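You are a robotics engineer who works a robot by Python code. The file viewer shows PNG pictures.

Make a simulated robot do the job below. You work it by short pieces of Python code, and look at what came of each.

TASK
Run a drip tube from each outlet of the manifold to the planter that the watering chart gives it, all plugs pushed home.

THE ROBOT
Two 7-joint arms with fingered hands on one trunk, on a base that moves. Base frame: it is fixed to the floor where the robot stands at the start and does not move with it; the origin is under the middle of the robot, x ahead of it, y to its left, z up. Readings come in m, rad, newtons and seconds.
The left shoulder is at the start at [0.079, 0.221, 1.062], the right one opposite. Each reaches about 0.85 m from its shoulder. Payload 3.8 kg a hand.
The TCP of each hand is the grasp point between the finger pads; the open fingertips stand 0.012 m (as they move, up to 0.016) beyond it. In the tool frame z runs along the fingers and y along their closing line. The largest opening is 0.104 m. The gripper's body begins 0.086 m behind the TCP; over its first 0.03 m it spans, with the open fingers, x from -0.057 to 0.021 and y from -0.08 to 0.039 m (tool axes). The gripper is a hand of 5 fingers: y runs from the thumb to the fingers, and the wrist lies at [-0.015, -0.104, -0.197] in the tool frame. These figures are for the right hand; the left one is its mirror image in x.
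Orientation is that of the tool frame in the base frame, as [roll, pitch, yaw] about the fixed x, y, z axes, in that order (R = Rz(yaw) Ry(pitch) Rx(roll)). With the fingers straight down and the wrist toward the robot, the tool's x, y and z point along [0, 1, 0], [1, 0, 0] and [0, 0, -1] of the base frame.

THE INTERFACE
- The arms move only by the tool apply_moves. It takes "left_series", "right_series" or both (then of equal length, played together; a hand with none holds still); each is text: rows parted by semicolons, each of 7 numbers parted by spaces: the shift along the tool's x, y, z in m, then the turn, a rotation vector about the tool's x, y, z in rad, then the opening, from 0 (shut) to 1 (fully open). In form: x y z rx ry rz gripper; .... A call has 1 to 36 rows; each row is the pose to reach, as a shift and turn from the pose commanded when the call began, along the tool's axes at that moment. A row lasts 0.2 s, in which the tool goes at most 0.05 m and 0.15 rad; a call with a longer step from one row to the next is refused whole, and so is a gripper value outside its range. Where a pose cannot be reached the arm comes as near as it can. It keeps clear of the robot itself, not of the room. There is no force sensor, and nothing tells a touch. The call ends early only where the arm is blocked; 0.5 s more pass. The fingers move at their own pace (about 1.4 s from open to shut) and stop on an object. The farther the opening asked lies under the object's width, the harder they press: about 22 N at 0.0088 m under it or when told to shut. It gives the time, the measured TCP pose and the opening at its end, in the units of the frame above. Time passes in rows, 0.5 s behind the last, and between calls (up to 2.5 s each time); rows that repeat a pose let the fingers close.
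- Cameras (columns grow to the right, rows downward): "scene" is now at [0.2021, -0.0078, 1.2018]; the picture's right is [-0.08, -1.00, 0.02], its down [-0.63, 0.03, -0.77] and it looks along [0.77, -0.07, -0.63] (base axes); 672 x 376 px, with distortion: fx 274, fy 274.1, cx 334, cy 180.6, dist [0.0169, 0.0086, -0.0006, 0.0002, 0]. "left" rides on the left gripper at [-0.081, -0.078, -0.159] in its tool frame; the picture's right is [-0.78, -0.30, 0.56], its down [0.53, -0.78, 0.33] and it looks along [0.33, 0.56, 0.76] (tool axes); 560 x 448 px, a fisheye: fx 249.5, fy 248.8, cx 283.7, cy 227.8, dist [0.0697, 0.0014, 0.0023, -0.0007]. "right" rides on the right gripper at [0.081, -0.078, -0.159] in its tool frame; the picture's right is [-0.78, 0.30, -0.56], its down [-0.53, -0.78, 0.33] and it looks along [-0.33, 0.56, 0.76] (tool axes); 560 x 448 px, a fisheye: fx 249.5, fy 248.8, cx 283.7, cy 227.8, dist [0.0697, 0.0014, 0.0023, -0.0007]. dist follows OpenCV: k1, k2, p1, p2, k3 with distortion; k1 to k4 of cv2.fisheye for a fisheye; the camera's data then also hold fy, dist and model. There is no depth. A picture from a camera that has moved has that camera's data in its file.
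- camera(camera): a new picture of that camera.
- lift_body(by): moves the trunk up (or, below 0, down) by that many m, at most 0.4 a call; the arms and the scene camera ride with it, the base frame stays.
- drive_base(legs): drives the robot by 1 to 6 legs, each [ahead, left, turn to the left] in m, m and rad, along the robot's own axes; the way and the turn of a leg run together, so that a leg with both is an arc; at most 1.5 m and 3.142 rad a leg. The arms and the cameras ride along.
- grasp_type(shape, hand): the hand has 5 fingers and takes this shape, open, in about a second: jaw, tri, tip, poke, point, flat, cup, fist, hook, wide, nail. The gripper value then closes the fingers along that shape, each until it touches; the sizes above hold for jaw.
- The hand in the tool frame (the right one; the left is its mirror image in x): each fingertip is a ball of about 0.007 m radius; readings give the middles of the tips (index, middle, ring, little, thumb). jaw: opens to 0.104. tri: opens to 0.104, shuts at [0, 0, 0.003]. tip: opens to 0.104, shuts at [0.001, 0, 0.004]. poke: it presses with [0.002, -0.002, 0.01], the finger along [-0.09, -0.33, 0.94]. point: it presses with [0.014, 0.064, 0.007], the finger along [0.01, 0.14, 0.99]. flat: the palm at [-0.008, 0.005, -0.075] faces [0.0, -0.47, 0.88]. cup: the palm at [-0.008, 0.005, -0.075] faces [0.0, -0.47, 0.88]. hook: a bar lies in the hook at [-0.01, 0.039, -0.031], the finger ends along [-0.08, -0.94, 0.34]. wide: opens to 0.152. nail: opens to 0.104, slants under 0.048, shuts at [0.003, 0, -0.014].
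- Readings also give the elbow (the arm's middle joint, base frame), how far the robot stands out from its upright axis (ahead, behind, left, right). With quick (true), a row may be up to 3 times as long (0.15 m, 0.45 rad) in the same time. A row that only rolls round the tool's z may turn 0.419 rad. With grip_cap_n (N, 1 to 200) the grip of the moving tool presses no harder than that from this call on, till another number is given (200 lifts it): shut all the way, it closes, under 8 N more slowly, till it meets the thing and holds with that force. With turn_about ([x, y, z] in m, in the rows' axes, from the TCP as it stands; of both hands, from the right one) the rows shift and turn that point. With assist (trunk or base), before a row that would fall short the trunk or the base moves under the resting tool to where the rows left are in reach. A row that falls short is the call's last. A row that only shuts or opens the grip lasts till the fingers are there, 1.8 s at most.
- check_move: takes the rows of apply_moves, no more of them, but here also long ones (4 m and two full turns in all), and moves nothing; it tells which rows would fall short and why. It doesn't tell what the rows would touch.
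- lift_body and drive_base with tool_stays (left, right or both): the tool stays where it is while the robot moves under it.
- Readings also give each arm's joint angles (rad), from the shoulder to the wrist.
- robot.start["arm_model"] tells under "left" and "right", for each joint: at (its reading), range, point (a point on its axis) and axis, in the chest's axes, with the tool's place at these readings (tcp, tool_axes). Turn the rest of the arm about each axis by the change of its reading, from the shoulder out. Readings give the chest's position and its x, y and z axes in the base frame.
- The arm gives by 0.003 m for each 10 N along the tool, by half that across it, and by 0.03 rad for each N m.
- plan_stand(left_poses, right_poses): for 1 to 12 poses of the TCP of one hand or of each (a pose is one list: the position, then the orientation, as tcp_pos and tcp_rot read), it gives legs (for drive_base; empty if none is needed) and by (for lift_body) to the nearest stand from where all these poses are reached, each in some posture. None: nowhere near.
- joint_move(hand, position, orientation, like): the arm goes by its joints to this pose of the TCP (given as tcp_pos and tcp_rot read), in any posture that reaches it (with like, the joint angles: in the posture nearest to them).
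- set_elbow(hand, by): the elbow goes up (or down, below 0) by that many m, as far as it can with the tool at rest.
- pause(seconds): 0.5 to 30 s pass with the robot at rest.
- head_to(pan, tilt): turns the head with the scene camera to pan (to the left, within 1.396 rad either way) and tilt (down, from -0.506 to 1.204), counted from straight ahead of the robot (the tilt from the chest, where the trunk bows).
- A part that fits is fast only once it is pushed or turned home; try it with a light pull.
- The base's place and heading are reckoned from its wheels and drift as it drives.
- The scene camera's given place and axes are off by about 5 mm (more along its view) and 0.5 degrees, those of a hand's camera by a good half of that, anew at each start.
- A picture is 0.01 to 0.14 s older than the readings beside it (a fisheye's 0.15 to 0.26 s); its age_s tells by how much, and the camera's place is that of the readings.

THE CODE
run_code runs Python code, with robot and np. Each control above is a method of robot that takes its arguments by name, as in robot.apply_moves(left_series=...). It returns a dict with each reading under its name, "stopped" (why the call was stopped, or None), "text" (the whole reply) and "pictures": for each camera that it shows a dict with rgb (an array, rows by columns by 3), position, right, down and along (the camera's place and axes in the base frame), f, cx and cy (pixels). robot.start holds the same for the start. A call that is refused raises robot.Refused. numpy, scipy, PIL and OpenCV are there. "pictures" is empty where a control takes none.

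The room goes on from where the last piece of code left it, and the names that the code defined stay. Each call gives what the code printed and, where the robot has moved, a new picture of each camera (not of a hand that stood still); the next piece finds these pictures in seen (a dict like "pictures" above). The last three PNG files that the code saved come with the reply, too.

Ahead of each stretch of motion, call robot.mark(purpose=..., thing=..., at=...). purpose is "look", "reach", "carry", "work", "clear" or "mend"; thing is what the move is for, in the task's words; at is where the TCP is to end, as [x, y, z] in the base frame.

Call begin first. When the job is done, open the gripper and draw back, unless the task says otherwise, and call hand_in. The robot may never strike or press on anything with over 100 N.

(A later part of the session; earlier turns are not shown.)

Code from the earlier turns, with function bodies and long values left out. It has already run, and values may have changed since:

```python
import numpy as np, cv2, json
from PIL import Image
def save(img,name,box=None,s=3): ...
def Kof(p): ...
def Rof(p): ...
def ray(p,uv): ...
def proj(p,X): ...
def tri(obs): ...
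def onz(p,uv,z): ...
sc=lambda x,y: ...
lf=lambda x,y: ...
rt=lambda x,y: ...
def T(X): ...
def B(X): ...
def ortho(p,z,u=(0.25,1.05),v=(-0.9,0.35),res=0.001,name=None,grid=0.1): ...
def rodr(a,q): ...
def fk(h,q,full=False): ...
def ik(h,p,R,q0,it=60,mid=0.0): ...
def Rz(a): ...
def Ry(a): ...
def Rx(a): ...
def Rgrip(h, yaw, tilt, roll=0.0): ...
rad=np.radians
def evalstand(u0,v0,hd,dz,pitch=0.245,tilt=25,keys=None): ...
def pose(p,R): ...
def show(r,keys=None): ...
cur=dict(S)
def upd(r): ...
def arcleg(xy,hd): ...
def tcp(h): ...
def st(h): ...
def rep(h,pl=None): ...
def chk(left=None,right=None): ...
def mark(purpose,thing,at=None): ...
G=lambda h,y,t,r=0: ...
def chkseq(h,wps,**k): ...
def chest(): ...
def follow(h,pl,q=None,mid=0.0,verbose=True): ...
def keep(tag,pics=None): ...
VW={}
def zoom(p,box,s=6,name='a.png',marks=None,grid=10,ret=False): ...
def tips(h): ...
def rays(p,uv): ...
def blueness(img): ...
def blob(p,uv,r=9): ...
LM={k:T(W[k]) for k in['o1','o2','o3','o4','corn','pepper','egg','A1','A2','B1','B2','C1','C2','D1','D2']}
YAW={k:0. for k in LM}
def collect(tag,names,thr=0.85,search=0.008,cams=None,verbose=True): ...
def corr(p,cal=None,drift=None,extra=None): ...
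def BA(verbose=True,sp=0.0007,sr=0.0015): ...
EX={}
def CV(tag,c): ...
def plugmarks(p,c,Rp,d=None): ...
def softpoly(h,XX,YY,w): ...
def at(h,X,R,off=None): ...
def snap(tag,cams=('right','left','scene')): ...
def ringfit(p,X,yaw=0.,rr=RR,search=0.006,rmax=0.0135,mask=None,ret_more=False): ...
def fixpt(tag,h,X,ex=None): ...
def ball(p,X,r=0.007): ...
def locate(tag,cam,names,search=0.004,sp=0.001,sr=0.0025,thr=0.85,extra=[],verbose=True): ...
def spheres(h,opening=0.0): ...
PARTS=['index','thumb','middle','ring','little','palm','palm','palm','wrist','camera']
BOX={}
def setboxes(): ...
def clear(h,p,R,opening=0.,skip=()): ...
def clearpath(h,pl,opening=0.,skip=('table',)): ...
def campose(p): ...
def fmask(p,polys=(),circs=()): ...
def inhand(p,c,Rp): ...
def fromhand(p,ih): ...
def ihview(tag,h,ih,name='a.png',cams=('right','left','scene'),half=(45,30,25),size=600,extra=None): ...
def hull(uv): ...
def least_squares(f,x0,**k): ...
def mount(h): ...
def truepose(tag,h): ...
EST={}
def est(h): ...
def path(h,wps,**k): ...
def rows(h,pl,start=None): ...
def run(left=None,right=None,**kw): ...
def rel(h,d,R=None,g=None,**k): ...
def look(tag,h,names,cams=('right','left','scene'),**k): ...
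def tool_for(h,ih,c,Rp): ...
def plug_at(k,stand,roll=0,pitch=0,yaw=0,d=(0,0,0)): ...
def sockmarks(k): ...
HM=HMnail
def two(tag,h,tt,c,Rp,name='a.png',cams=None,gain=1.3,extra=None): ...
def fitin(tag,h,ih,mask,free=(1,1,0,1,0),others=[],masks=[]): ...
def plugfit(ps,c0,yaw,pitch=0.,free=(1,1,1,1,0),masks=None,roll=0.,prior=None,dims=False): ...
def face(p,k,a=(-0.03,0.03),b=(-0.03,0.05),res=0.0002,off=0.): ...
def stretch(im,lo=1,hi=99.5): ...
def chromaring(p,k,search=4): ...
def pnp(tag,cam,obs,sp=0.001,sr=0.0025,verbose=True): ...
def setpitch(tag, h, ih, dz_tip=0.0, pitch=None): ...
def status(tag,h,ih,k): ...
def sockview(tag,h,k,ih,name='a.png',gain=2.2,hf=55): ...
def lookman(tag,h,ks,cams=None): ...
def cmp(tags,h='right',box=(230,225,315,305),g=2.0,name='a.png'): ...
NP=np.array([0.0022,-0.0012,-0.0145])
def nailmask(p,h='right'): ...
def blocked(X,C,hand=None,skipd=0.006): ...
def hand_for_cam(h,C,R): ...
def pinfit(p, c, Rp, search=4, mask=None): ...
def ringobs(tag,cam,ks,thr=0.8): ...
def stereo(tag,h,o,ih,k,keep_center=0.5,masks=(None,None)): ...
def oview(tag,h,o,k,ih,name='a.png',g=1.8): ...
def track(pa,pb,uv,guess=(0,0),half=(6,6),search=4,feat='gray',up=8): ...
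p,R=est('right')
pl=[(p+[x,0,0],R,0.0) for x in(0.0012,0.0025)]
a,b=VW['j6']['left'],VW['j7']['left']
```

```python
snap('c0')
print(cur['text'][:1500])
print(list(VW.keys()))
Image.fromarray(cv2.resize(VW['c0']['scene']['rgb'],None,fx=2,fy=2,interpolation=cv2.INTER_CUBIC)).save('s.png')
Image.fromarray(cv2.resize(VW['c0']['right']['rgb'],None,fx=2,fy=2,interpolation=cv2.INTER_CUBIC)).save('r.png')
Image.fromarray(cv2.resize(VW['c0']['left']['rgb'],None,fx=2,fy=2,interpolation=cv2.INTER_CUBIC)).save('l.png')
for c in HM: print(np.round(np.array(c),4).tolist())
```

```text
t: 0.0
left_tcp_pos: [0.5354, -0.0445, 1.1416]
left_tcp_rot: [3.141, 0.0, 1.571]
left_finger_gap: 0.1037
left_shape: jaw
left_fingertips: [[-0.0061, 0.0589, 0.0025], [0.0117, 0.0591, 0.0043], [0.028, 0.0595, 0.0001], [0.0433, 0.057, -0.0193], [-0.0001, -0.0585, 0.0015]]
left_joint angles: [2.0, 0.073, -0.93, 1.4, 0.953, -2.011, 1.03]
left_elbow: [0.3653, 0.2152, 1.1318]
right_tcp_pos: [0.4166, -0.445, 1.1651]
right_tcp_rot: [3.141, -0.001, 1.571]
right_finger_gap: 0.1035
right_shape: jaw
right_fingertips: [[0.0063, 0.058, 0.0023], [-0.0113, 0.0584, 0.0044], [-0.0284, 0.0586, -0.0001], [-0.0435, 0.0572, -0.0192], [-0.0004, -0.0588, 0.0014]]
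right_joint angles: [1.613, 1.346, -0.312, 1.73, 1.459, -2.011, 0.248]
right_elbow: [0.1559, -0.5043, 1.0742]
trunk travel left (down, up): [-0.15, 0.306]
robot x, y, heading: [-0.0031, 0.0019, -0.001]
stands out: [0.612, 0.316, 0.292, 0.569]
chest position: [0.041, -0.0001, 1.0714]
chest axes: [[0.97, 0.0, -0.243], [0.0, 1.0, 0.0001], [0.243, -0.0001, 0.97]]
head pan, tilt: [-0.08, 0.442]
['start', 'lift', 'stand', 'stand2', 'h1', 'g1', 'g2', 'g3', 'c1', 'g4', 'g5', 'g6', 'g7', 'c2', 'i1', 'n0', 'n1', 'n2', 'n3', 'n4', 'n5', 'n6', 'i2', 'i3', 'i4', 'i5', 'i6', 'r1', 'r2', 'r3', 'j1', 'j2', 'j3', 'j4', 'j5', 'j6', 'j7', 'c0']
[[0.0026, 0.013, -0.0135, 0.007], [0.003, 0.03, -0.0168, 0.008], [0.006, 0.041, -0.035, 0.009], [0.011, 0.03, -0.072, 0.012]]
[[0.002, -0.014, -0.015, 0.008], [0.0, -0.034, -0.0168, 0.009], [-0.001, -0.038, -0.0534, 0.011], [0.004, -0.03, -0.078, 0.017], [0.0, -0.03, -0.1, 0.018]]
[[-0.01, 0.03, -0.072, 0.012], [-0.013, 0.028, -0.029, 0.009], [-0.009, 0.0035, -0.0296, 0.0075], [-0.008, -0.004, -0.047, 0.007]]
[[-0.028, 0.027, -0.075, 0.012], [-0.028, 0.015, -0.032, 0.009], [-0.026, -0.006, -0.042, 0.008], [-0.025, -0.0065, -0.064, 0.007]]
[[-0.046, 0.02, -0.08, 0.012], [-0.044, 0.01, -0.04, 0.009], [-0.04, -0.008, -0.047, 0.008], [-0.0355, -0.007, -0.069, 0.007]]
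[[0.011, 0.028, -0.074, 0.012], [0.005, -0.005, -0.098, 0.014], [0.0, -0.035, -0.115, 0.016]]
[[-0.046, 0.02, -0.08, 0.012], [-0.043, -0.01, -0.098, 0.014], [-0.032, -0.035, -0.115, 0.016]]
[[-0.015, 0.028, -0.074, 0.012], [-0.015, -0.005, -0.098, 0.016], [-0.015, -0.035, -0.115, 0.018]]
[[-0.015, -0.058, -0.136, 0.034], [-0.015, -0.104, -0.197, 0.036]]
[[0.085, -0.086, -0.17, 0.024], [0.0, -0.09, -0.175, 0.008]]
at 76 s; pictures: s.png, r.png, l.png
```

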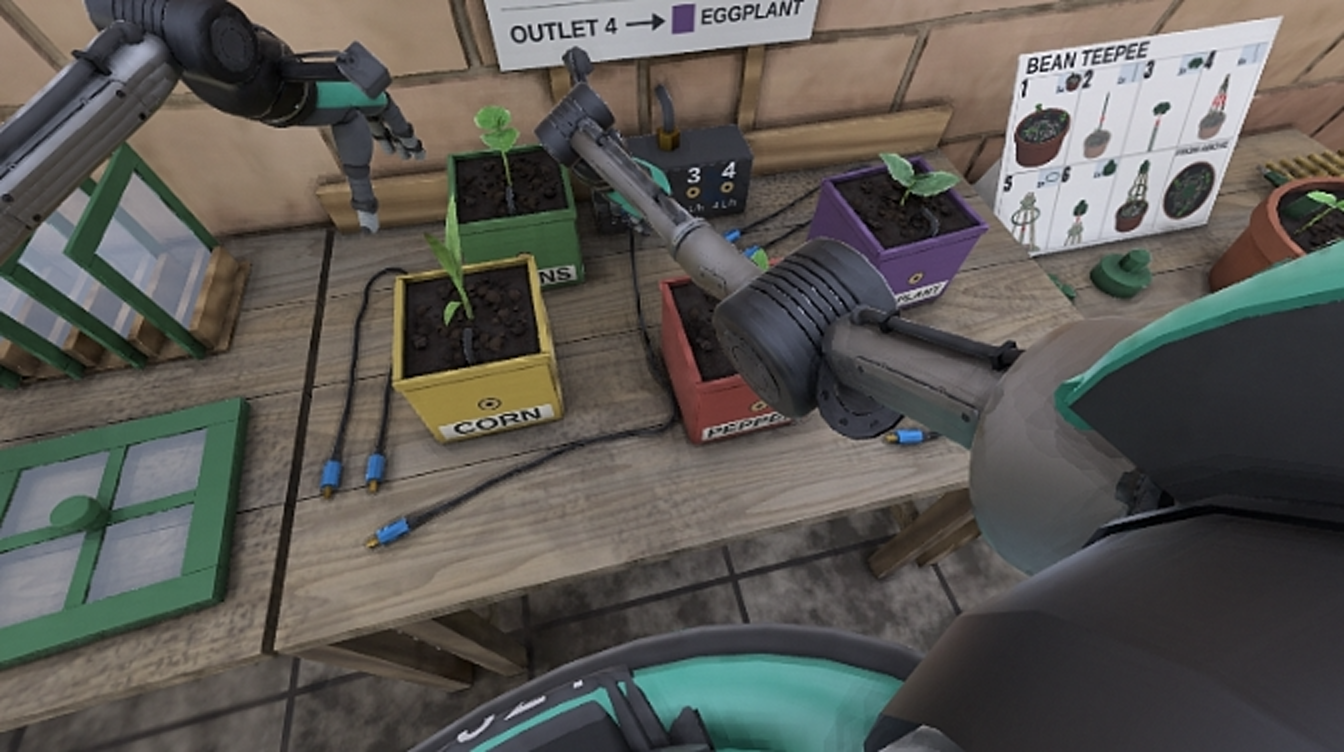

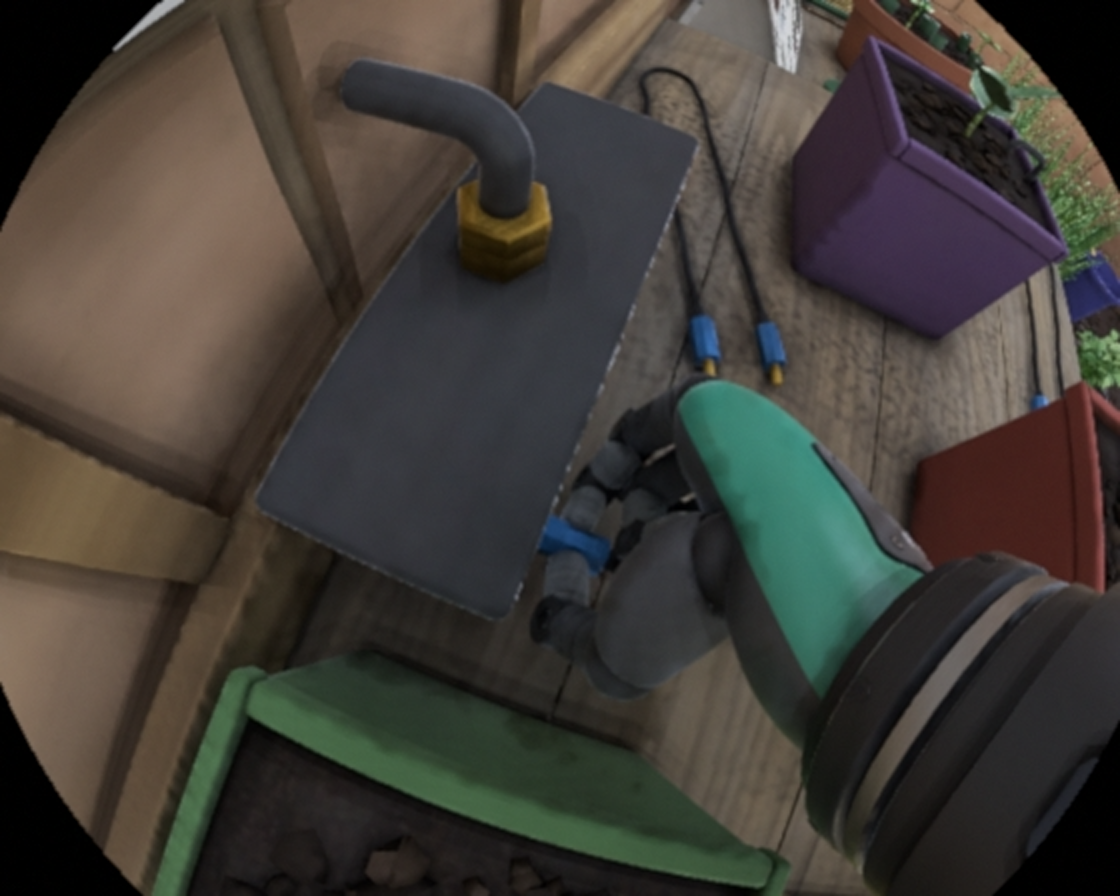

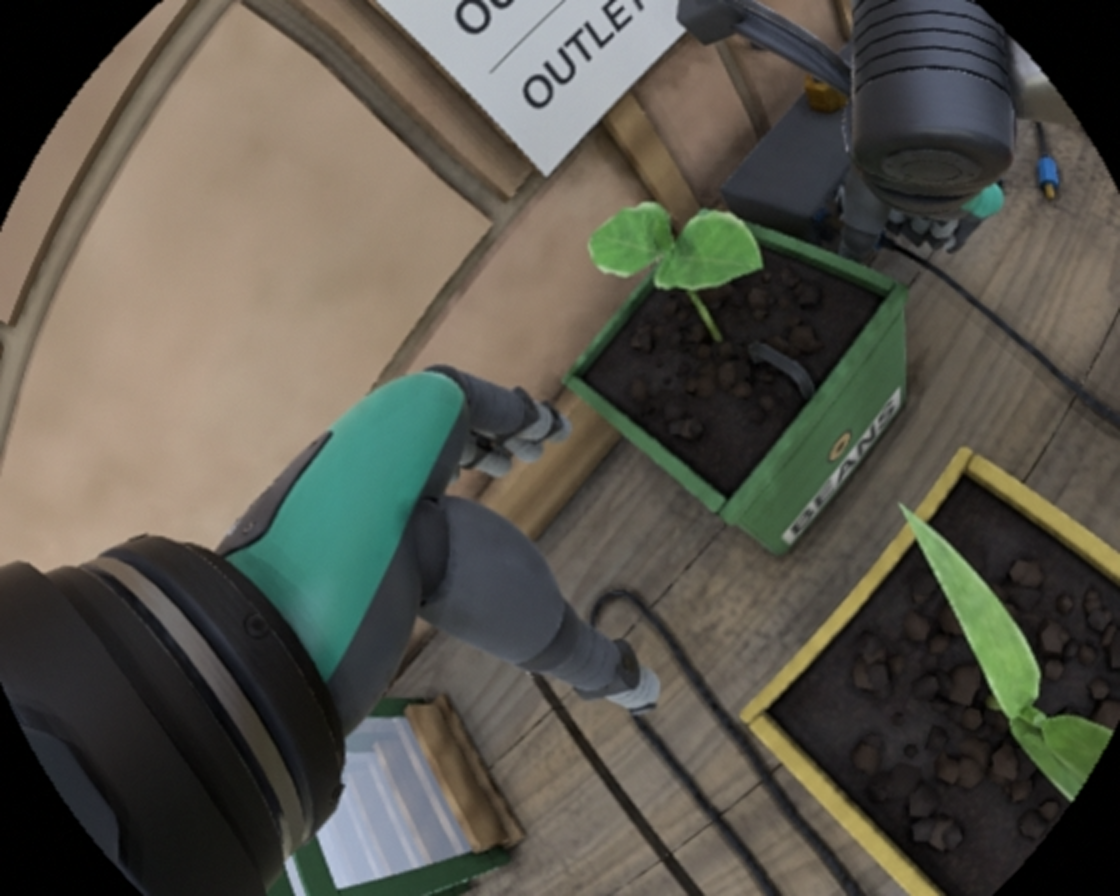

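```python
p,R=est('right')
mark('work','plug in outlet 1',p+[-0.011,0,0])
run(right=rel('right',[-0.0065,0,0],g=0,n=2),grip_cap_n=20)
snap('k0',('right',))
run(right=[(est('right')[0],R,0)]+rel('right',[-0.0045,0,0],g=0,n=2),grip_cap_n=4)
snap('k1',('right','left'))
cmp(['c0','k0','k1'],box=(240,230,330,320))
```

```text
right t=76.8 p=[ 0.8541 -0.2087  0.8391] gap=0.0058 q=[0.874, 0.003, -0.29, 0.798, -0.295, -1.459, 2.124] err=[-1.6025 -0.6918 -0.4534] rerr=[-0.0008 -0.0029 -0.0029]
  tips [0.0042, 0.0075, -0.0154] [0.0014, -0.012, -0.0165]
right t=78.1 p=[ 0.8522 -0.2091  0.8395] gap=0.0057 q=[0.86, 0.005, -0.29, 0.824, -0.297, -1.471, 2.119] err=[ 1.0747 -1.1474 -0.0534] rerr=[-0.0008 -0.0029 -0.0009]
  tips [0.0039, 0.0081, -0.0137] [0.0032, -0.0128, -0.0153]
at 78 s; pictures: scene, a.png
```

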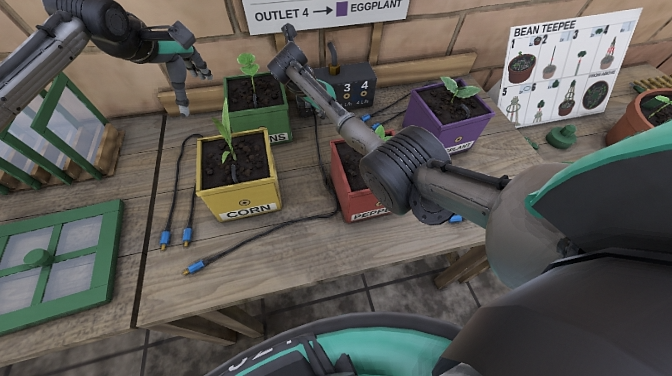

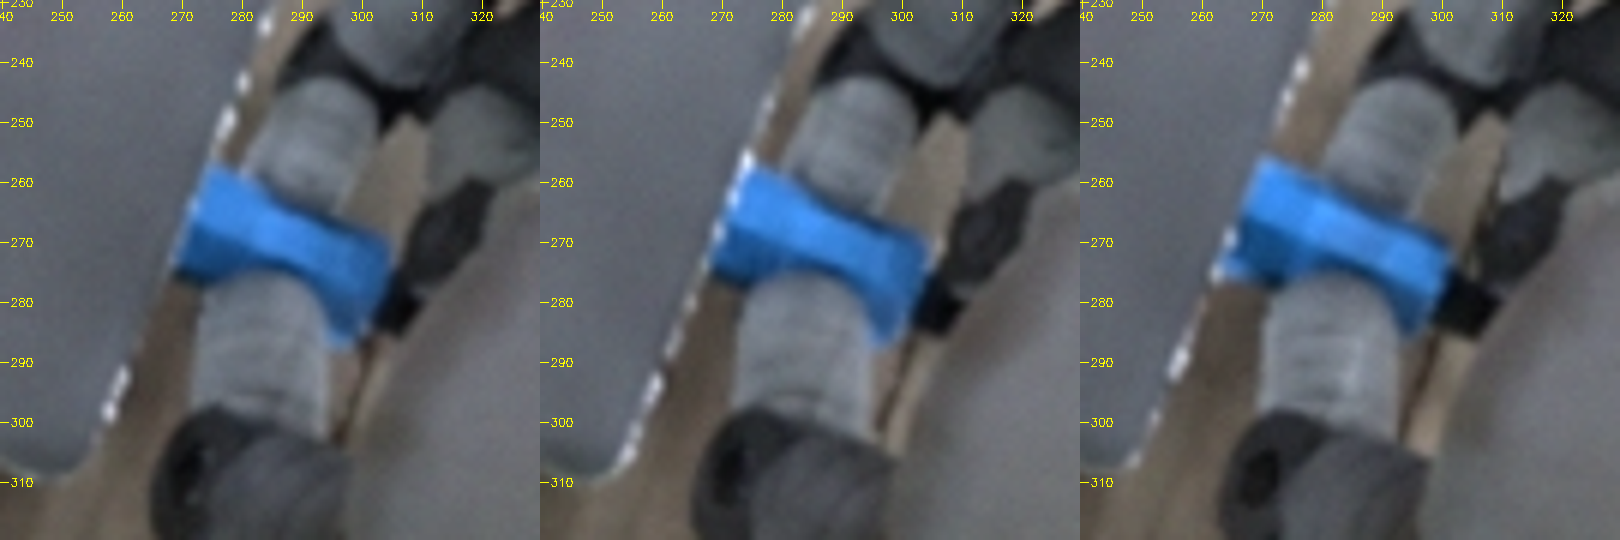

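```python
snap('k2',('scene',))
locate('k2','scene',['corn','o3','o4','egg','A1','A2'])
p=CV('k2','scene');c=T(onz(p,(196,265),0.8086));print(c)
f=plugfit([p],c,rad(115),free=(1,1,0,1,0));print(f[0],np.degrees(f[1]),f[4])
B2c,B2y=f[0],f[1]
zoom(p,(150,220,250,300),10,marks=plugmarks(p,f[0],Rz(f[1])))
print(NP, YAW)
def hand_at(h,k,stand,tilt,roll,yaw=0,back=0.0055):
    R=G(h,np.degrees(YAW[k])+yaw,tilt,roll);ax=Rz(YAW[k]+rad(yaw))[:,0];P=LM[k]-Rz(YAW[k])[:,0]*stand-ax*(0.025+back)
    return P-R@(NP*[1 if h=='right' else -1,1,1]),R
for h in('right','left'):
  for tilt in(10,15,21,28,35):
    for roll in(15,30,38,45,52,60,70):
        o=[]
        for stand in(0.008,-0.014):
            pp,R=hand_at(h,'beans',stand,tilt,roll);o.append(clear(h,pp,R,0.0)[0])
        if min(o)[0]>-0.003:
            pp,R=hand_at(h,'beans',0.004,tilt,roll);C=pp+R@[0.081 if h=='right' else -0.081,-0.078,-0.159]
            print(h,tilt,roll,o,np.round(C-LM['beans'],3),blocked(LM['beans'],C,(h,pp,R)))
```

```text
k2 scene  corn(0.1,0.0|0.88) o3(0.0,0.1|0.98) o4(0.0,-0.0|0.97) egg(0.1,-0.0|0.91) A1(0.1,0.0) A2(0.1,0.1)
 ex [ 0.015   0.0669 -0.1133  0.3232 -0.1468 -0.124 ] res [0.  0.1 0.  0.  0.  0. ]
[0.4901 0.0951 0.8086]
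[0.4877 0.0948 0.8086] 108.39984346977334 0.6374174630279454
[ 0.0022 -0.0012 -0.0145] {'o1': 0.0, 'o2': 0.0, 'o3': 0.0, 'o4': 0.0, 'corn': 0.0, 'pepper': np.float64(0.017453292519943295), 'egg': np.float64(0.08726646259971647), 'A1': 0.0, 'A2': 0.0, 'B1': 0.0, 'B2': 0.0, 'C1': 0.0, 'C2': 0.0, 'D1': 0.0, 'D2': 0.0, 'beans': 0.0}
right 10 60 [(-0.0029, 'corn', 'ring'), (-0.0007, 'corn', 'little')] [ 0.018 -0.097  0.145] (np.float64(-0.009031729410425876), 'camera')
at 78 s; pictures: a.png
```

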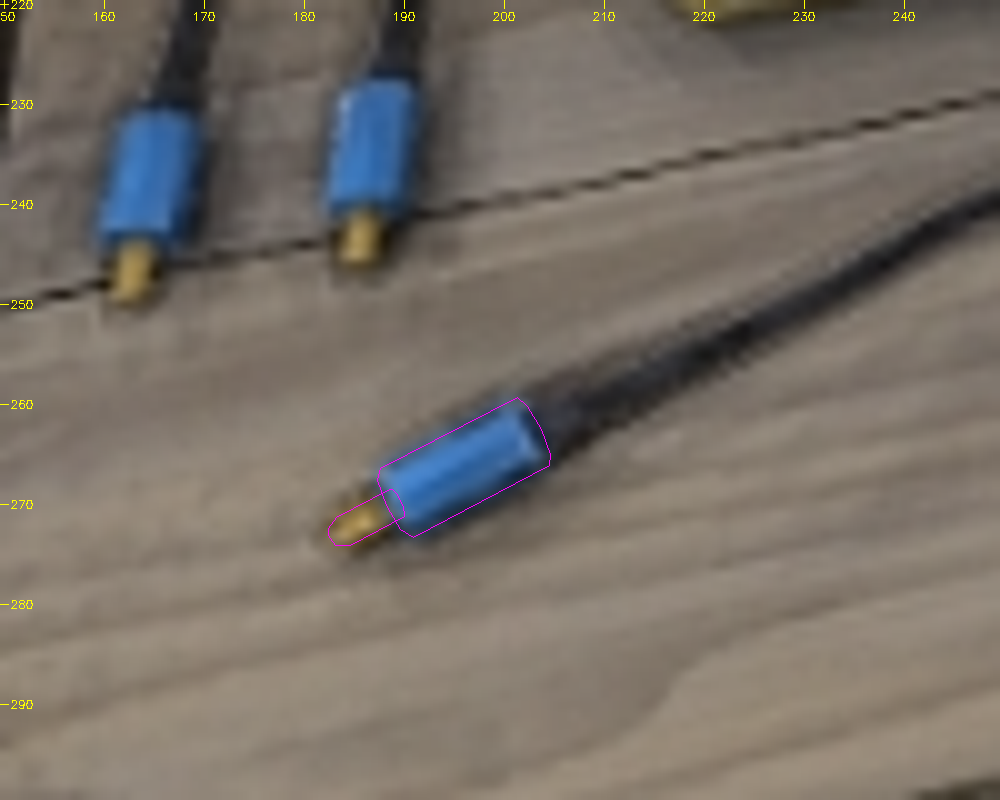

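```python
def boxmarks(p,k):
    c,e,y=BOX[k];o=[]
    for s in(-1,1):
        q=np.array([[a,b,s] for a,b in((-1,-1),(-1,1),(1,1),(1,-1),(-1,-1))])*e
        o.append(proj(p,B(np.concatenate([np.linspace(q[i],q[i+1],6) for i in range(4)])@Rz(y).T+c)))
    return o
locate('k1','left',['beans'])
p=CV('k2','scene');a=zoom(p,(230,100,310,180),10,marks=boxmarks(p,'cornrim')[1:]+boxmarks(p,'beansrim')[1:]+boxmarks(p,'beans')[:1]+sockmarks('beans')(p),ret=True)
p=CV('k1','left');b=zoom(p,(400,130,560,290),5,marks=boxmarks(p,'cornrim')[1:]+boxmarks(p,'beansrim')[1:]+boxmarks(p,'beans')[:1]+sockmarks('beans')(p),ret=True)
Image.fromarray(np.hstack([a,b])).save('a.png')
print(cur['right_fingertips'])
def hand_at(h,k,stand,tilt,roll,yaw=0,back=0.0055,gy=0,pitch=0,d=(0,0,0)):
    Rp=Rz(YAW[k]+rad(yaw))@Ry(rad(pitch))@Rx(rad(roll));R=Rp@G(h,gy,tilt,0);P=LM[k]+np.array(d)-Rz(YAW[k])[:,0]*stand-Rp[:,0]*(0.025+back)
    return P-R@(NP*[1 if h=='right' else -1,1,1]),R
res=[]
for tilt in(0,5,10,15):
  for roll in(45,55,65,75,85):
    for back in(0.002,0.0055):
      for gy in(0,10):
        o=[clear('right',*hand_at('right','beans',s,tilt,roll,yw,back,gy))[0] for s,yw in((0.003,4),(-0.004,2),(-0.012,0))]
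        res.append((min(o)[0],tilt,roll,back,gy,o))
for r in sorted(res,reverse=True)[:25]: print(r)
```

```text
k1 left  beans(0.5,1.2|0.93)
 ex [ 0.8019 -0.266   0.3012 -0.5412 -1.4966  0.0753] res [0.]
[[0.0039, 0.0081, -0.0137], [-0.0077, -0.0027, -0.058], [-0.0246, -0.0053, -0.0633], [-0.0372, -0.0064, -0.0689], [0.0032, -0.0128, -0.0153]]
(0.003, 10, 65, 0.0055, 10, [(0.0048, 'corn', 'ring'), (0.0058, 'corn', 'little'), (0.003, 'beans', 'index')])
(0.0027, 5, 75, 0.0055, 0, [(0.0027, 'corn', 'ring'), (0.0044, 'corn', 'ring'), (0.0029, 'corn', 'little')])
(0.0027, 5, 65, 0.0055, 0, [(0.0044, 'corn', 'ring'), (0.0057, 'corn', 'ring'), (0.0027, 'beansrim', 'thumb')])
(0.0015, 10, 55, 0.0055, 10, [(0.0036, 'corn', 'ring'), (0.0041, 'corn', 'little'), (0.0015, 'corn', 'little')])
(0.001, 10, 75, 0.0055, 10, [(0.0022, 'corn', 'ring'), (0.0036, 'corn', 'little'), (0.001, 'corn', 'little')])
(0.0009, 5, 55, 0.0055, 0, [(0.0032, 'corn', 'ring'), (0.0025, 'corn', 'little'), (0.0009, 'corn', 'little')])
(0.0004, 5, 85, 0.0055, 0, [(0.0004, 'corn', 'ring'), (0.0029, 'corn', 'ring'), (0.0016, 'corn', 'little')])
(0.0002, 5, 85, 0.002, 0, [(0.002, 'corn', 'ring'), (0.0042, 'corn', 'little'), (0.0002, 'beans', 'index')])
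(0.0002, 5, 75, 0.002, 0, [(0.004, 'corn', 'ring'), (0.0055, 'corn', 'little'), (0.0002, 'beans', 'index')])
(0.0001, 15, 65, 0.002, 10, [(0.0033, 'corn', 'ring'), (0.0018, 'corn', 'little'), (0.0001, 'corn', 'little')])
(-0.0001, 10, 65, 0.002, 0, [(0.0028, 'corn', 'ring'), (0.0022, 'corn', 'little'), (-0.0001, 'corn', 'little')])
(-0.0005, 10, 85, 0.002, 10, [(0.0018, 'corn', 'ring'), (0.0006, 'corn', 'little'), (-0.0005, 'beans', 'index')])
(-0.0005, 10, 75, 0.002, 10, [(0.0042, 'corn', 'ring'), (0.0035, 'corn', 'little'), (-0.0005, 'beans', 'index')])
(-0.0005, 10, 65, 0.0055, 0, [(0.0017, 'corn', 'ring'), (0.0023, 'corn', 'little'), (-0.0005, 'corn', 'little')])
(-0.0005, 10, 65, 0.002, 10, [(0.0063, 'corn', 'ring'), (0.0056, 'beans', 'index'), (-0.0005, 'beans', 'index')])
(-0.0005, 10, 55, 0.002, 10, [(0.0046, 'corn', 'ring'), (0.004, 'corn', 'little'), (-0.0005, 'beans', 'index')])
(-0.0005, 10, 45, 0.002, 10, [(0.0025, 'corn', 'ring'), (0.0014, 'corn', 'little'), (-0.0005, 'beans', 'index')])
(-0.0008, 15, 65, 0.0055, 10, [(0.0021, 'corn', 'ring'), (0.002, 'corn', 'little'), (-0.0008, 'corn', 'little')])
(-0.0008, 5, 65, 0.002, 0, [(0.0056, 'corn', 'ring'), (0.0056, 'beansrim', 'thumb'), (-0.0008, 'beansrim', 'thumb')])
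(-0.0008, 5, 55, 0.002, 0, [(0.0049, 'corn', 'little'), (0.0024, 'corn', 'little'), (-0.0008, 'beansrim', 'thumb')])
(-0.0009, 10, 75, 0.002, 0, [(0.0011, 'corn', 'ring'), (0.0014, 'corn', 'little'), (-0.0009, 'corn', 'little')])
(-0.0011, 10, 55, 0.002, 0, [(0.0018, 'corn', 'little'), (-0.0008, 'corn', 'little'), (-0.0011, 'corn', 'little')])
(-0.0011, 10, 45, 0.0055, 10, [(0.0013, 'corn', 'ring'), (0.0015, 'corn', 'little'), (-0.0011, 'corn', 'little')])
(-0.0013, 15, 55, 0.002, 10, [(0.0019, 'corn', 'ring'), (0.0008, 'corn', 'little'), (-0.0013, 'corn', 'little')])
(-0.0013, 10, 75, 0.0055, 0, [(-0.0002, 'corn', 'ring'), (0.0015, 'corn', 'little'), (-0.0013, 'corn', 'little')])
at 78 s; pictures: a.png
```

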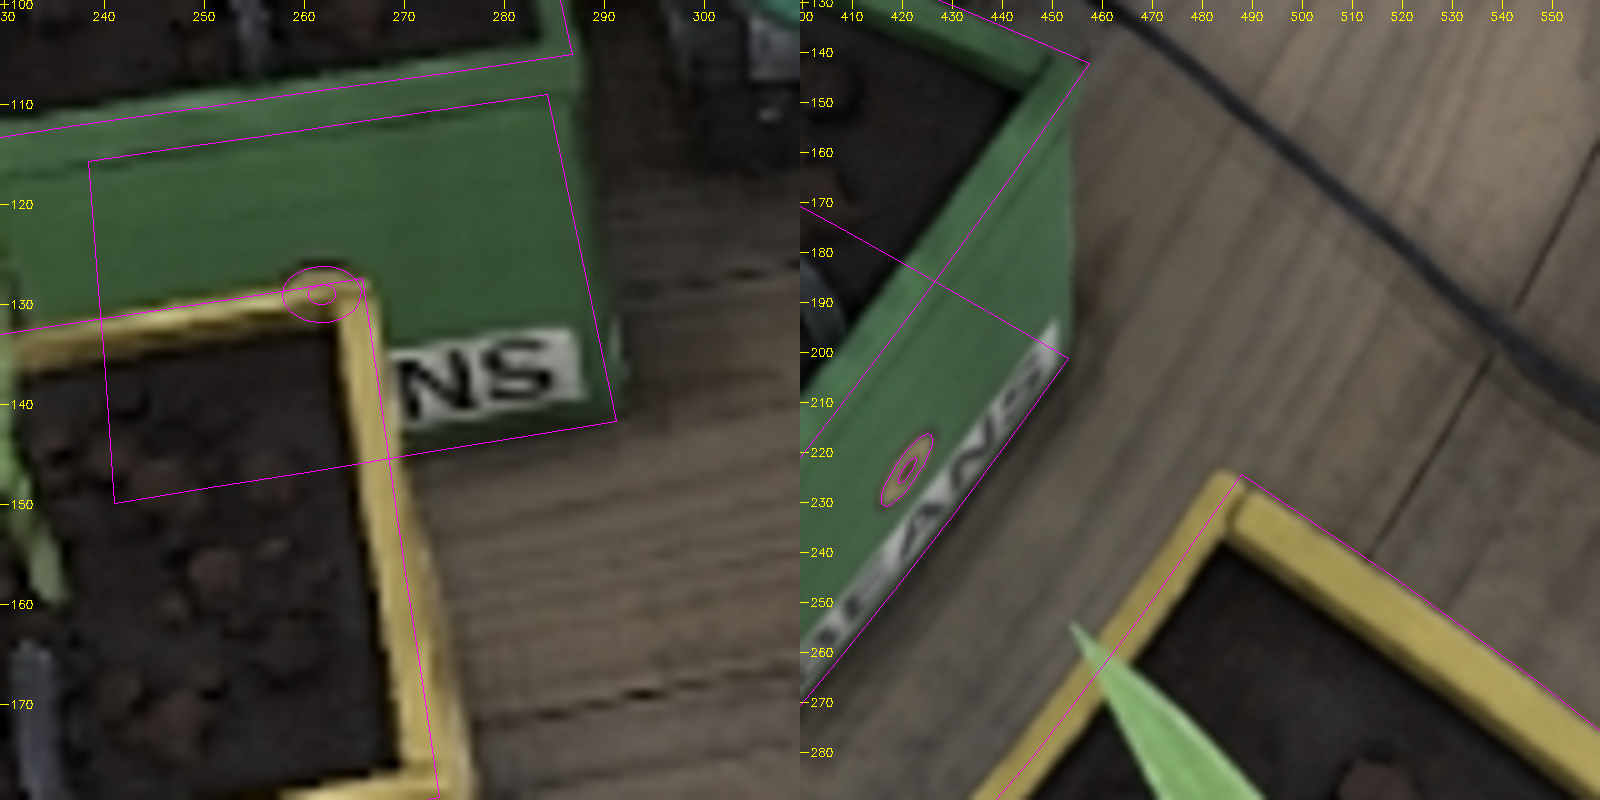

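```python
for t in VW:
    print(t,{c:np.round(T(p['position']),2).tolist() for c,p in VW[t].items()}, [c for c in VW[t] if (t,c) in EX])
def orthom(p,z,u,v,res,ks=(),grid=0.02):
    im=ortho(p,z,u,v,res,grid=grid)
    for k in ks:
        c,e,y=BOX[k];q=np.array([[a,b,0] for a,b in((-1,-1),(-1,1),(1,1),(1,-1),(-1,-1))])*e@Rz(y).T+c
        cv2.polylines(im,[np.round(np.c_[(v[1]-q[:,1])/res,(u[1]-q[:,0])/res]).astype(np.int32)],False,(255,0,255),1)
    return im
Image.fromarray(np.hstack([orthom(CV(t,c),0.926,(0.55,0.93),(-0.16,0.08),0.0004,('cornrim','beansrim')) for t,c in(('k1','left'),('k2','scene'),('k1','right'))])).save('a.png')
```

```text
start {'scene': [0.2, -0.05, 1.2], 'right': [0.26, -0.42, 1.32], 'left': [0.42, -0.21, 1.3]} ['scene', 'right', 'left']
lift {'scene': [0.13, -0.03, 1.35], 'right': [0.26, -0.42, 1.44], 'left': [0.43, -0.21, 1.42]} ['scene', 'right', 'left']
stand {'scene': [0.28, -0.11, 1.31], 'right': [0.56, -0.4, 1.44], 'left': [0.64, -0.15, 1.42]} ['scene', 'right', 'left']
stand2 {'scene': [0.26, -0.12, 1.36], 'right': [0.56, -0.4, 1.48], 'left': [0.64, -0.15, 1.46]} ['scene', 'right', 'left']
h1 {'scene': [0.26, -0.12, 1.36], 'right': [0.44, -0.08, 1.06], 'left': [0.54, 0.23, 1.18]} ['scene', 'right', 'left']
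g1 {'right': [0.43, -0.09, 1.0], 'left': [0.54, 0.23, 1.18], 'scene': [0.26, -0.12, 1.36]} ['right', 'left', 'scene']
g2 {'right': [0.43, -0.09, 0.99], 'left': [0.54, 0.23, 1.18], 'scene': [0.26, -0.12, 1.36]} ['right', 'left', 'scene']
g3 {'right': [0.43, -0.09, 0.99], 'left': [0.54, 0.23, 1.18], 'scene': [0.26, -0.12, 1.36]} ['right', 'left', 'scene']
c1 {'right': [0.54, -0.1, 1.08], 'left': [0.54, 0.23, 1.18], 'scene': [0.26, -0.12, 1.36]} ['right', 'left', 'scene']
g4 {'right': [0.43, -0.09, 1.0], 'left': [0.54, 0.23, 1.18], 'scene': [0.26, -0.12, 1.36]} ['right', 'left', 'scene']
g5 {'right': [0.43, -0.09, 0.99], 'left': [0.54, 0.23, 1.18]} ['right', 'left']
g6 {'right': [0.43, -0.09, 0.99], 'left': [0.55, 0.23, 1.18]} ['right', 'left']
g7 {'right': [0.43, -0.09, 1.01], 'left': [0.55, 0.23, 1.18]} ['right', 'left']
c2 {'right': [0.54, -0.09, 1.07], 'left': [0.55, 0.23, 1.18], 'scene': [0.26, -0.12, 1.36]} ['right', 'left', 'scene']
i1 {'right': [0.83, -0.16, 1.05], 'left': [0.55, 0.23, 1.18], 'scene': [0.26, -0.12, 1.36]} ['right', 'left', 'scene']
n0 {'right': [0.54, -0.08, 1.14]} ['right']
n1 {'right': [0.54, -0.07, 1.13], 'left': [0.55, 0.23, 1.18], 'scene': [0.26, -0.12, 1.36]} ['right', 'left', 'scene']
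n2 {'right': [0.54, -0.05, 0.98], 'left': [0.55, 0.23, 1.18], 'scene': [0.26, -0.12, 1.36]} ['right', 'left', 'scene']
n3 {'right': [0.55, -0.04, 0.97]} ['right']
n4 {'right': [0.55, -0.04, 0.98]} ['right']
n5 {'right': [0.53, -0.06, 1.04], 'left': [0.55, 0.23, 1.18], 'scene': [0.26, -0.12, 1.36]} ['right', 'left', 'scene']
n6 {'right': [0.58, -0.08, 1.05], 'left': [0.55, 0.23, 1.18], 'scene': [0.26, -0.12, 1.36]} ['right', 'left', 'scene']
i2 {'right': [0.84, -0.16, 1.03], 'left': [0.55, 0.23, 1.18], 'scene': [0.26, -0.12, 1.36]} ['right']
i3 {'right': [0.85, -0.16, 1.03]} ['right']
i4 {'right': [0.86, -0.16, 1.03], 'left': [0.54, 0.23, 1.18]} []
i5 {'right': [0.87, -0.16, 1.03]} []
i6 {'right': [0.87, -0.16, 1.03]} []
r1 {'right': [0.82, -0.16, 0.98], 'left': [0.54, 0.23, 1.18], 'scene': [0.26, -0.12, 1.36]} ['right', 'left']
r2 {'right': [0.81, -0.16, 0.97]} ['right']
r3 {'right': [0.83, -0.16, 0.97]} ['right']
j1 {'right': [0.84, -0.17, 1.03], 'left': [0.7, -0.01, 1.13]} ['right', 'left']
j2 {'right': [0.85, -0.18, 1.03], 'left': [0.7, -0.01, 1.13]} ['right', 'left']
j3 {'right': [0.86, -0.17, 1.03], 'left': [0.7, -0.01, 1.13]} []
j4 {'right': [0.86, -0.18, 1.03], 'left': [0.7, -0.01, 1.13]} []
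j5 {'right': [0.87, -0.18, 1.03], 'left': [0.7, -0.01, 1.13]} []
j6 {'right': [0.87, -0.17, 1.03], 'left': [0.7, -0.01, 1.13]} []
j7 {'right': [0.87, -0.18, 1.03], 'left': [0.7, -0.01, 1.13]} []
c0 {'right': [0.87, -0.18, 1.03], 'left': [0.7, -0.01, 1.13], 'scene': [0.26, -0.12, 1.36]} []
k0 {'right': [0.87, -0.18, 1.03]} []
k1 {'right': [0.87, -0.17, 1.03], 'left': [0.7, -0.01, 1.13]} ['left']
k2 {'scene': [0.27, -0.12, 1.36]} ['scene']
at 78 s; pictures: a.png
```

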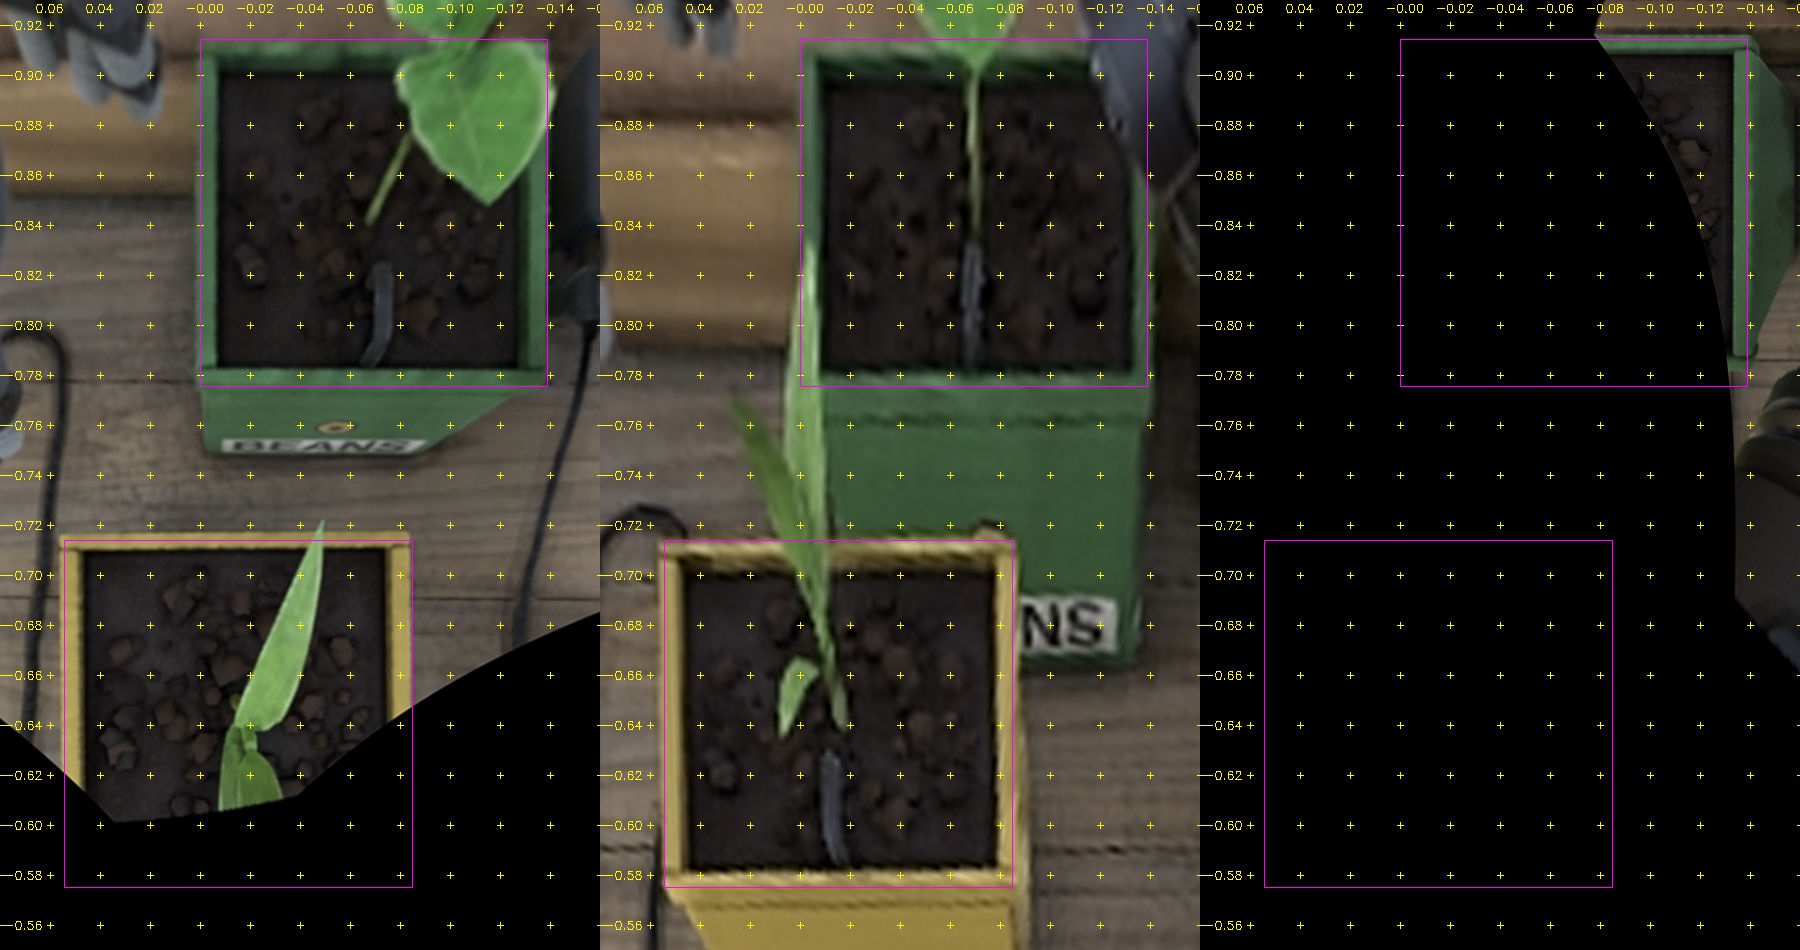

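```python
for k in('corn','pepper','egg','beans'):
    c=LM[k]+Rz(YAW[k])@[0.068,0,0];BOX[k]=(np.r_[c[:2],0.8615],np.array([0.066,0.066,0.0625]),YAW[k]);BOX[k+'rim']=(np.r_[c[:2],0.919],np.array([0.070,0.0695,0.007]),YAW[k])
res=[]
for tilt in(3,6,9,12):
  for roll in(52,60,68,76):
    for back in(0.003,0.0055):
      for gy in(0,6,12):
        o=[clear('right',*hand_at('right','beans',s,tilt,roll,yw,back,gy))[0] for s,yw in((0.003,4),(-0.004,2),(-0.012,0))]
        res.append((min(o)[0],tilt,roll,back,gy,o))
for r in sorted(res,reverse=True)[:14]: print(r)
print([ (j['range']) for j in robot.start['arm_model']['right']['joints']] if 'joints' in robot.start['arm_model']['right'] else robot.start['arm_model']['right'].keys())
# what the hand looks like from the side (earlier pictures)
cmp(['n1','n2','n5'],h='left',box=(330,60,530,260),g=1.4)
```

```text
(0.0025, 6, 76, 0.0055, 6, [(0.0028, 'corn', 'ring'), (0.0048, 'corn', 'ring'), (0.0025, 'beans', 'index')])
(0.0025, 6, 68, 0.0055, 6, [(0.0047, 'corn', 'ring'), (0.0062, 'corn', 'ring'), (0.0025, 'beans', 'index')])
(0.0025, 6, 68, 0.0055, 0, [(0.0031, 'corn', 'ring'), (0.0041, 'corn', 'ring'), (0.0025, 'corn', 'little')])
(0.0025, 6, 60, 0.0055, 6, [(0.0053, 'corn', 'ring'), (0.0061, 'corn', 'little'), (0.0025, 'beans', 'index')])
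(0.0023, 9, 68, 0.003, 6, [(0.0039, 'corn', 'ring'), (0.0047, 'corn', 'little'), (0.0023, 'corn', 'little')])
(0.0023, 3, 76, 0.0055, 0, [(0.0033, 'corn', 'ring'), (0.0046, 'corn', 'ring'), (0.0023, 'beansrim', 'thumb')])
(0.0022, 9, 68, 0.0055, 12, [(0.0048, 'corn', 'ring'), (0.0066, 'corn', 'little'), (0.0022, 'beans', 'index')])
(0.0022, 9, 60, 0.0055, 12, [(0.003, 'cornrim', 'thumb'), (0.0058, 'corn', 'ring'), (0.0022, 'beans', 'index')])
(0.0021, 9, 68, 0.0055, 6, [(0.003, 'corn', 'ring'), (0.0046, 'corn', 'ring'), (0.0021, 'corn', 'little')])
(0.0021, 6, 76, 0.003, 0, [(0.0023, 'corn', 'ring'), (0.0046, 'corn', 'little'), (0.0021, 'corn', 'little')])
(0.002, 9, 76, 0.0055, 12, [(0.0026, 'corn', 'ring'), (0.0045, 'corn', 'little'), (0.002, 'corn', 'little')])
(0.002, 9, 60, 0.003, 6, [(0.0043, 'corn', 'ring'), (0.0041, 'corn', 'little'), (0.002, 'corn', 'little')])
(0.0019, 9, 52, 0.0055, 12, [(0.0019, 'cornrim', 'thumb'), (0.0046, 'corn', 'ring'), (0.0022, 'beans', 'index')])
(0.0018, 6, 68, 0.003, 0, [(0.0037, 'corn', 'ring'), (0.0052, 'corn', 'little'), (0.0018, 'beansrim', 'thumb')])
dict_keys(['at', 'range', 'point', 'axis', 'slides', 'tcp', 'tool_axes'])
at 78 s; pictures: a.png
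```

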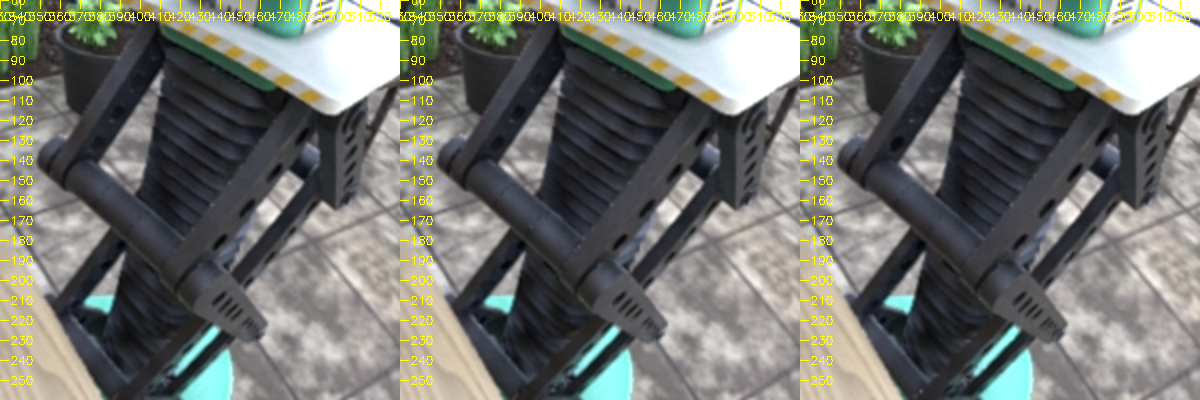

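```python
def pick_pose(h,c,yaw,tilt,gy=0,back=0.005,dz=0.):
    R=G(h,np.degrees(yaw)+gy,tilt);P=np.array(c)-Rz(yaw)[:,0]*back+[0,0,dz];return P-R@(NP*[1 if h=='right' else -1,1,1]),R
EST.pop('right',None)
p0,R0=est('right');print(p0)
pB,RB=pick_pose('right',B2c,B2y,7,5,0.005,0.022)
pl0=[(p0,R0,0.24)]
pl=path('right',[(p0+[-0.008,-0.006,0.035],R0,0.24),(np.array([0.77,-0.18,0.925]),G('right',5,18,10),0.24),(np.array([0.56,-0.145,0.935]),G('right',45,12,5),0.24),(np.array([0.485,-0.04,0.90]),G('right',90,8,0),0.24),(pB+[0,-0.01,0.02],RB,0.24),(pB,RB,0.24)],vmax=0.045,wmax=0.135)
clearpath('right',pl,0.007);qs=follow('right',pl,verbose=False);print(np.round(qs[-1],2),len(pl))
chk(right=pl0+pl)
pS,RS=hand_at('right','beans',0.003,7,62,3,0.005,5)
pl2=path('right',[(pB+[0,0,0.05],RB,0),(np.array([0.50,-0.10,0.90]),G('right',50,7,10),0),(np.array([0.60,-0.15,0.90]),G('right',10,7,35),0),(pS+[-0.012,-0.05,0.01],RS,0),(pS,RS,0)],start=(pB,RB))
follow('right',pl2,q=qs[-1]);print(robot.start['arm_model']['right']['range'])
```

```text
[ 0.8522 -0.2091  0.8395]
1 [ 0.848 -0.209  0.849] [(0.0109, 'man', 'index'), (0.0301, 'beans', 'thumb')]
2 [ 0.832 -0.207  0.876] [(0.0251, 'beansrim', 'thumb'), (0.0265, 'man', 'index')]
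3 [ 0.802 -0.195  0.902] [(0.0122, 'beansrim', 'thumb'), (0.0157, 'beans', 'thumb')]
4 [ 0.767 -0.183  0.919] [(0.0163, 'beansrim', 'thumb'), (0.0217, 'beans', 'thumb')]
5 [ 0.73  -0.174  0.926] [(0.0325, 'pepperrim', 'little'), (0.0378, 'pepper', 'little')]
6 [ 0.692 -0.167  0.929] [(0.0215, 'pepperplant', 'little'), (0.0223, 'pepperrim', 'little')]
7 [ 0.653 -0.161  0.931] [(0.0169, 'pepperplant', 'little'), (0.0212, 'pepperrim', 'middle')]
8 [ 0.615 -0.154  0.932] [(0.0194, 'pepperplant', 'little'), (0.0261, 'pepperrim', 'index')]
9 [ 0.58  -0.146  0.933] [(0.0244, 'pepperplant', 'little'), (0.0341, 'pepperrim', 'little')]
10 [ 0.556 -0.134  0.931] [(0.035, 'pepperplant', 'little'), (0.0393, 'pepperrim', 'little')]
11 [ 0.541 -0.118  0.926] [(0.0424, 'cornrim', 'index'), (0.0475, 'corn', 'index')]
12 [ 0.528 -0.1    0.92 ] [(0.0282, 'cornrim', 'index'), (0.0335, 'corn', 'index')]
13 [ 0.516 -0.083  0.914] [(0.0189, 'cornrim', 'index'), (0.0244, 'corn', 'index')]
14 [ 0.503 -0.065  0.908] [(0.0236, 'cornrim', 'index'), (0.0281, 'corn', 'index')]
15 [ 0.493 -0.045  0.901] [(0.0304, 'cornrim', 'index'), (0.0347, 'corn', 'index')]
16 [ 0.488 -0.016  0.887] [(0.0344, 'cornrim', 'index'), (0.0384, 'corn', 'index')]
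17 [0.488 0.02  0.868] [(0.036, 'cornrim', 'index'), (0.0391, 'corn', 'index')]
18 [0.489 0.057 0.845] [(0.0369, 'cornrim', 'ring'), (0.0409, 'corn', 'ring')]
19 [0.49  0.082 0.824] [(0.036, 'cornrim', 'little'), (0.0377, 'corn', 'little')]
20 [0.491 0.09  0.816] [(0.0367, 'corn', 'little'), (0.0379, 'cornrim', 'little')]
[ 0.31  0.08 -1.08  1.78 -0.17 -1.33  0.93] 20
every row is in reach
right fingertips at the last pose, as now bent (base frame): [[0.468, 0.191, 0.832], [0.469, 0.171, 0.874], [0.477, 0.154, 0.878], [0.482, 0.144, 0.882], [0.451, 0.178, 0.833]]
1 [0.491 0.09  0.825] [ 0.31  0.08 -1.07  1.81 -0.16 -1.35  0.93] e0.000 sw0.431 el [ 0.32 -0.3   0.96] wr [0.41 0.01 1.02]
2 [0.491 0.086 0.85 ] [ 0.32  0.07 -1.06  1.87 -0.16 -1.43  0.92] e0.000 sw0.418 el [ 0.32 -0.29  0.96] wr [0.41 0.01 1.04]
3 [0.491 0.073 0.867] [ 0.31  0.07 -1.04  1.93 -0.18 -1.52  0.95] e0.000 sw0.403 el [ 0.32 -0.3   0.96] wr [0.41 0.   1.06]
4 [0.492 0.054 0.872] [ 0.28  0.08 -1.01  1.98 -0.22 -1.59  1.02] e0.000 sw0.391 el [ 0.31 -0.3   0.95] wr [ 0.4  -0.01  1.07]
5 [0.493 0.034 0.876] [ 0.24  0.09 -0.99  2.02 -0.26 -1.65  1.08] e0.000 sw0.380 el [ 0.3  -0.3   0.95] wr [ 0.4  -0.02  1.07]
6 [0.494 0.014 0.88 ] [ 0.21  0.1  -0.96  2.06 -0.3  -1.72  1.14] e0.000 sw0.370 el [ 0.29 -0.31  0.95] wr [ 0.4  -0.03  1.08]
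7 [ 0.495 -0.006  0.883] [ 0.18  0.1  -0.93  2.1  -0.34 -1.78  1.2 ] e0.000 sw0.361 el [ 0.29 -0.31  0.95] wr [ 0.4  -0.04  1.08]
8 [ 0.496 -0.026  0.887] [ 0.15  0.11 -0.89  2.14 -0.37 -1.84  1.25] e0.000 sw0.352 el [ 0.28 -0.31  0.95] wr [ 0.4  -0.05  1.09]
9 [ 0.497 -0.046  0.89 ] [ 0.13  0.11 -0.86  2.17 -0.4  -1.9   1.3 ] e0.000 sw0.343 el [ 0.27 -0.32  0.95] wr [ 0.41 -0.06  1.1 ]
10 [ 0.498 -0.066  0.894] [ 0.1   0.1  -0.82  2.2  -0.42 -1.96  1.35] e0.000 sw0.336 el [ 0.27 -0.32  0.95] wr [ 0.41 -0.07  1.1 ]
11 [ 0.5   -0.085  0.897] [ 0.08  0.09 -0.76  2.22 -0.45 -2.01  1.38] e0.000 sw0.329 el [ 0.26 -0.32  0.94] wr [ 0.42 -0.08  1.11]
12 [ 0.507 -0.1    0.899] [ 0.02  0.02 -0.67  2.23 -0.51 -2.01  1.36] e0.002 sw0.327 el [ 0.24 -0.3   0.94] wr [ 0.43 -0.09  1.11]
13 [ 0.519 -0.109  0.9  ] [ 0.   -0.05 -0.57  2.22 -0.51 -2.01  1.36] e0.001 sw0.331 el [ 0.24 -0.28  0.94] wr [ 0.45 -0.1   1.11]
14 [ 0.533 -0.116  0.9  ] [ 0.01 -0.11 -0.48  2.2  -0.5  -2.01  1.37] e0.001 sw0.337 el [ 0.24 -0.27  0.95] wr [ 0.47 -0.11  1.12]
15 [ 0.547 -0.124  0.9  ] [ 0.03 -0.17 -0.38  2.17 -0.49 -2.01  1.39] e0.001 sw0.344 el [ 0.24 -0.25  0.95] wr [ 0.49 -0.13  1.12]
16 [ 0.562 -0.131  0.9  ] [ 0.05 -0.23 -0.29  2.13 -0.48 -2.01  1.4 ] e0.001 sw0.352 el [ 0.25 -0.24  0.95] wr [ 0.51 -0.14  1.12]
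17 [ 0.576 -0.138  0.9  ] [ 0.09 -0.3  -0.19  2.1  -0.48 -2.01  1.42] e0.001 sw0.362 el [ 0.25 -0.22  0.96] wr [ 0.53 -0.16  1.12]
18 [ 0.592 -0.144  0.899] [ 0.14 -0.34 -0.09  2.05 -0.46 -2.01  1.45] e0.001 sw0.373 el [ 0.27 -0.21  0.97] wr [ 0.56 -0.17  1.12]
19 [ 0.614 -0.144  0.895] [ 0.2  -0.37  0.01  1.98 -0.4  -1.98  1.47] e0.000 sw0.391 el [ 0.28 -0.2   0.97] wr [ 0.58 -0.19  1.11]
20 [ 0.644 -0.136  0.888] [ 0.28 -0.39  0.12  1.87 -0.31 -1.92  1.48] e0.000 sw0.417 el [ 0.3  -0.19  0.98] wr [ 0.61 -0.2   1.1 ]
21 [ 0.676 -0.126  0.879] [ 0.37 -0.4   0.23  1.74 -0.21 -1.84  1.48] e0.000 sw0.447 el [ 0.32 -0.19  0.99] wr [ 0.64 -0.21  1.08]
22 [ 0.707 -0.114  0.87 ] [ 0.46 -0.39  0.32  1.58 -0.11 -1.76  1.48] e0.000 sw0.479 el [ 0.35 -0.19  1.  ] wr [ 0.67 -0.22  1.06]
23 [ 0.73  -0.093  0.862] [ 0.53 -0.38  0.37  1.44 -0.06 -1.67  1.5 ] e0.000 sw0.506 el [ 0.36 -0.19  1.01] wr [ 0.69 -0.22  1.04]
24 [ 0.741 -0.068  0.856] [ 0.57 -0.39  0.37  1.34 -0.06 -1.61  1.53] e0.000 sw0.523 el [ 0.37 -0.19  1.01] wr [ 0.7  -0.19  1.04]
25 [ 0.744 -0.059  0.854] [ 0.59 -0.4   0.36  1.31 -0.07 -1.58  1.55] e0.000 sw0.529 el [ 0.37 -0.19  1.02] wr [ 0.7  -0.19  1.03]
[[-1.15192, 2.96706], [-0.40143, 2.56563], [-2.56563, 2.56563], [0.03491, 2.51327], [-2.86234, 2.86234], [-2.00713, 2.00713], [-3.00197, 3.00197]]
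at 78 s; pictures: scene
```

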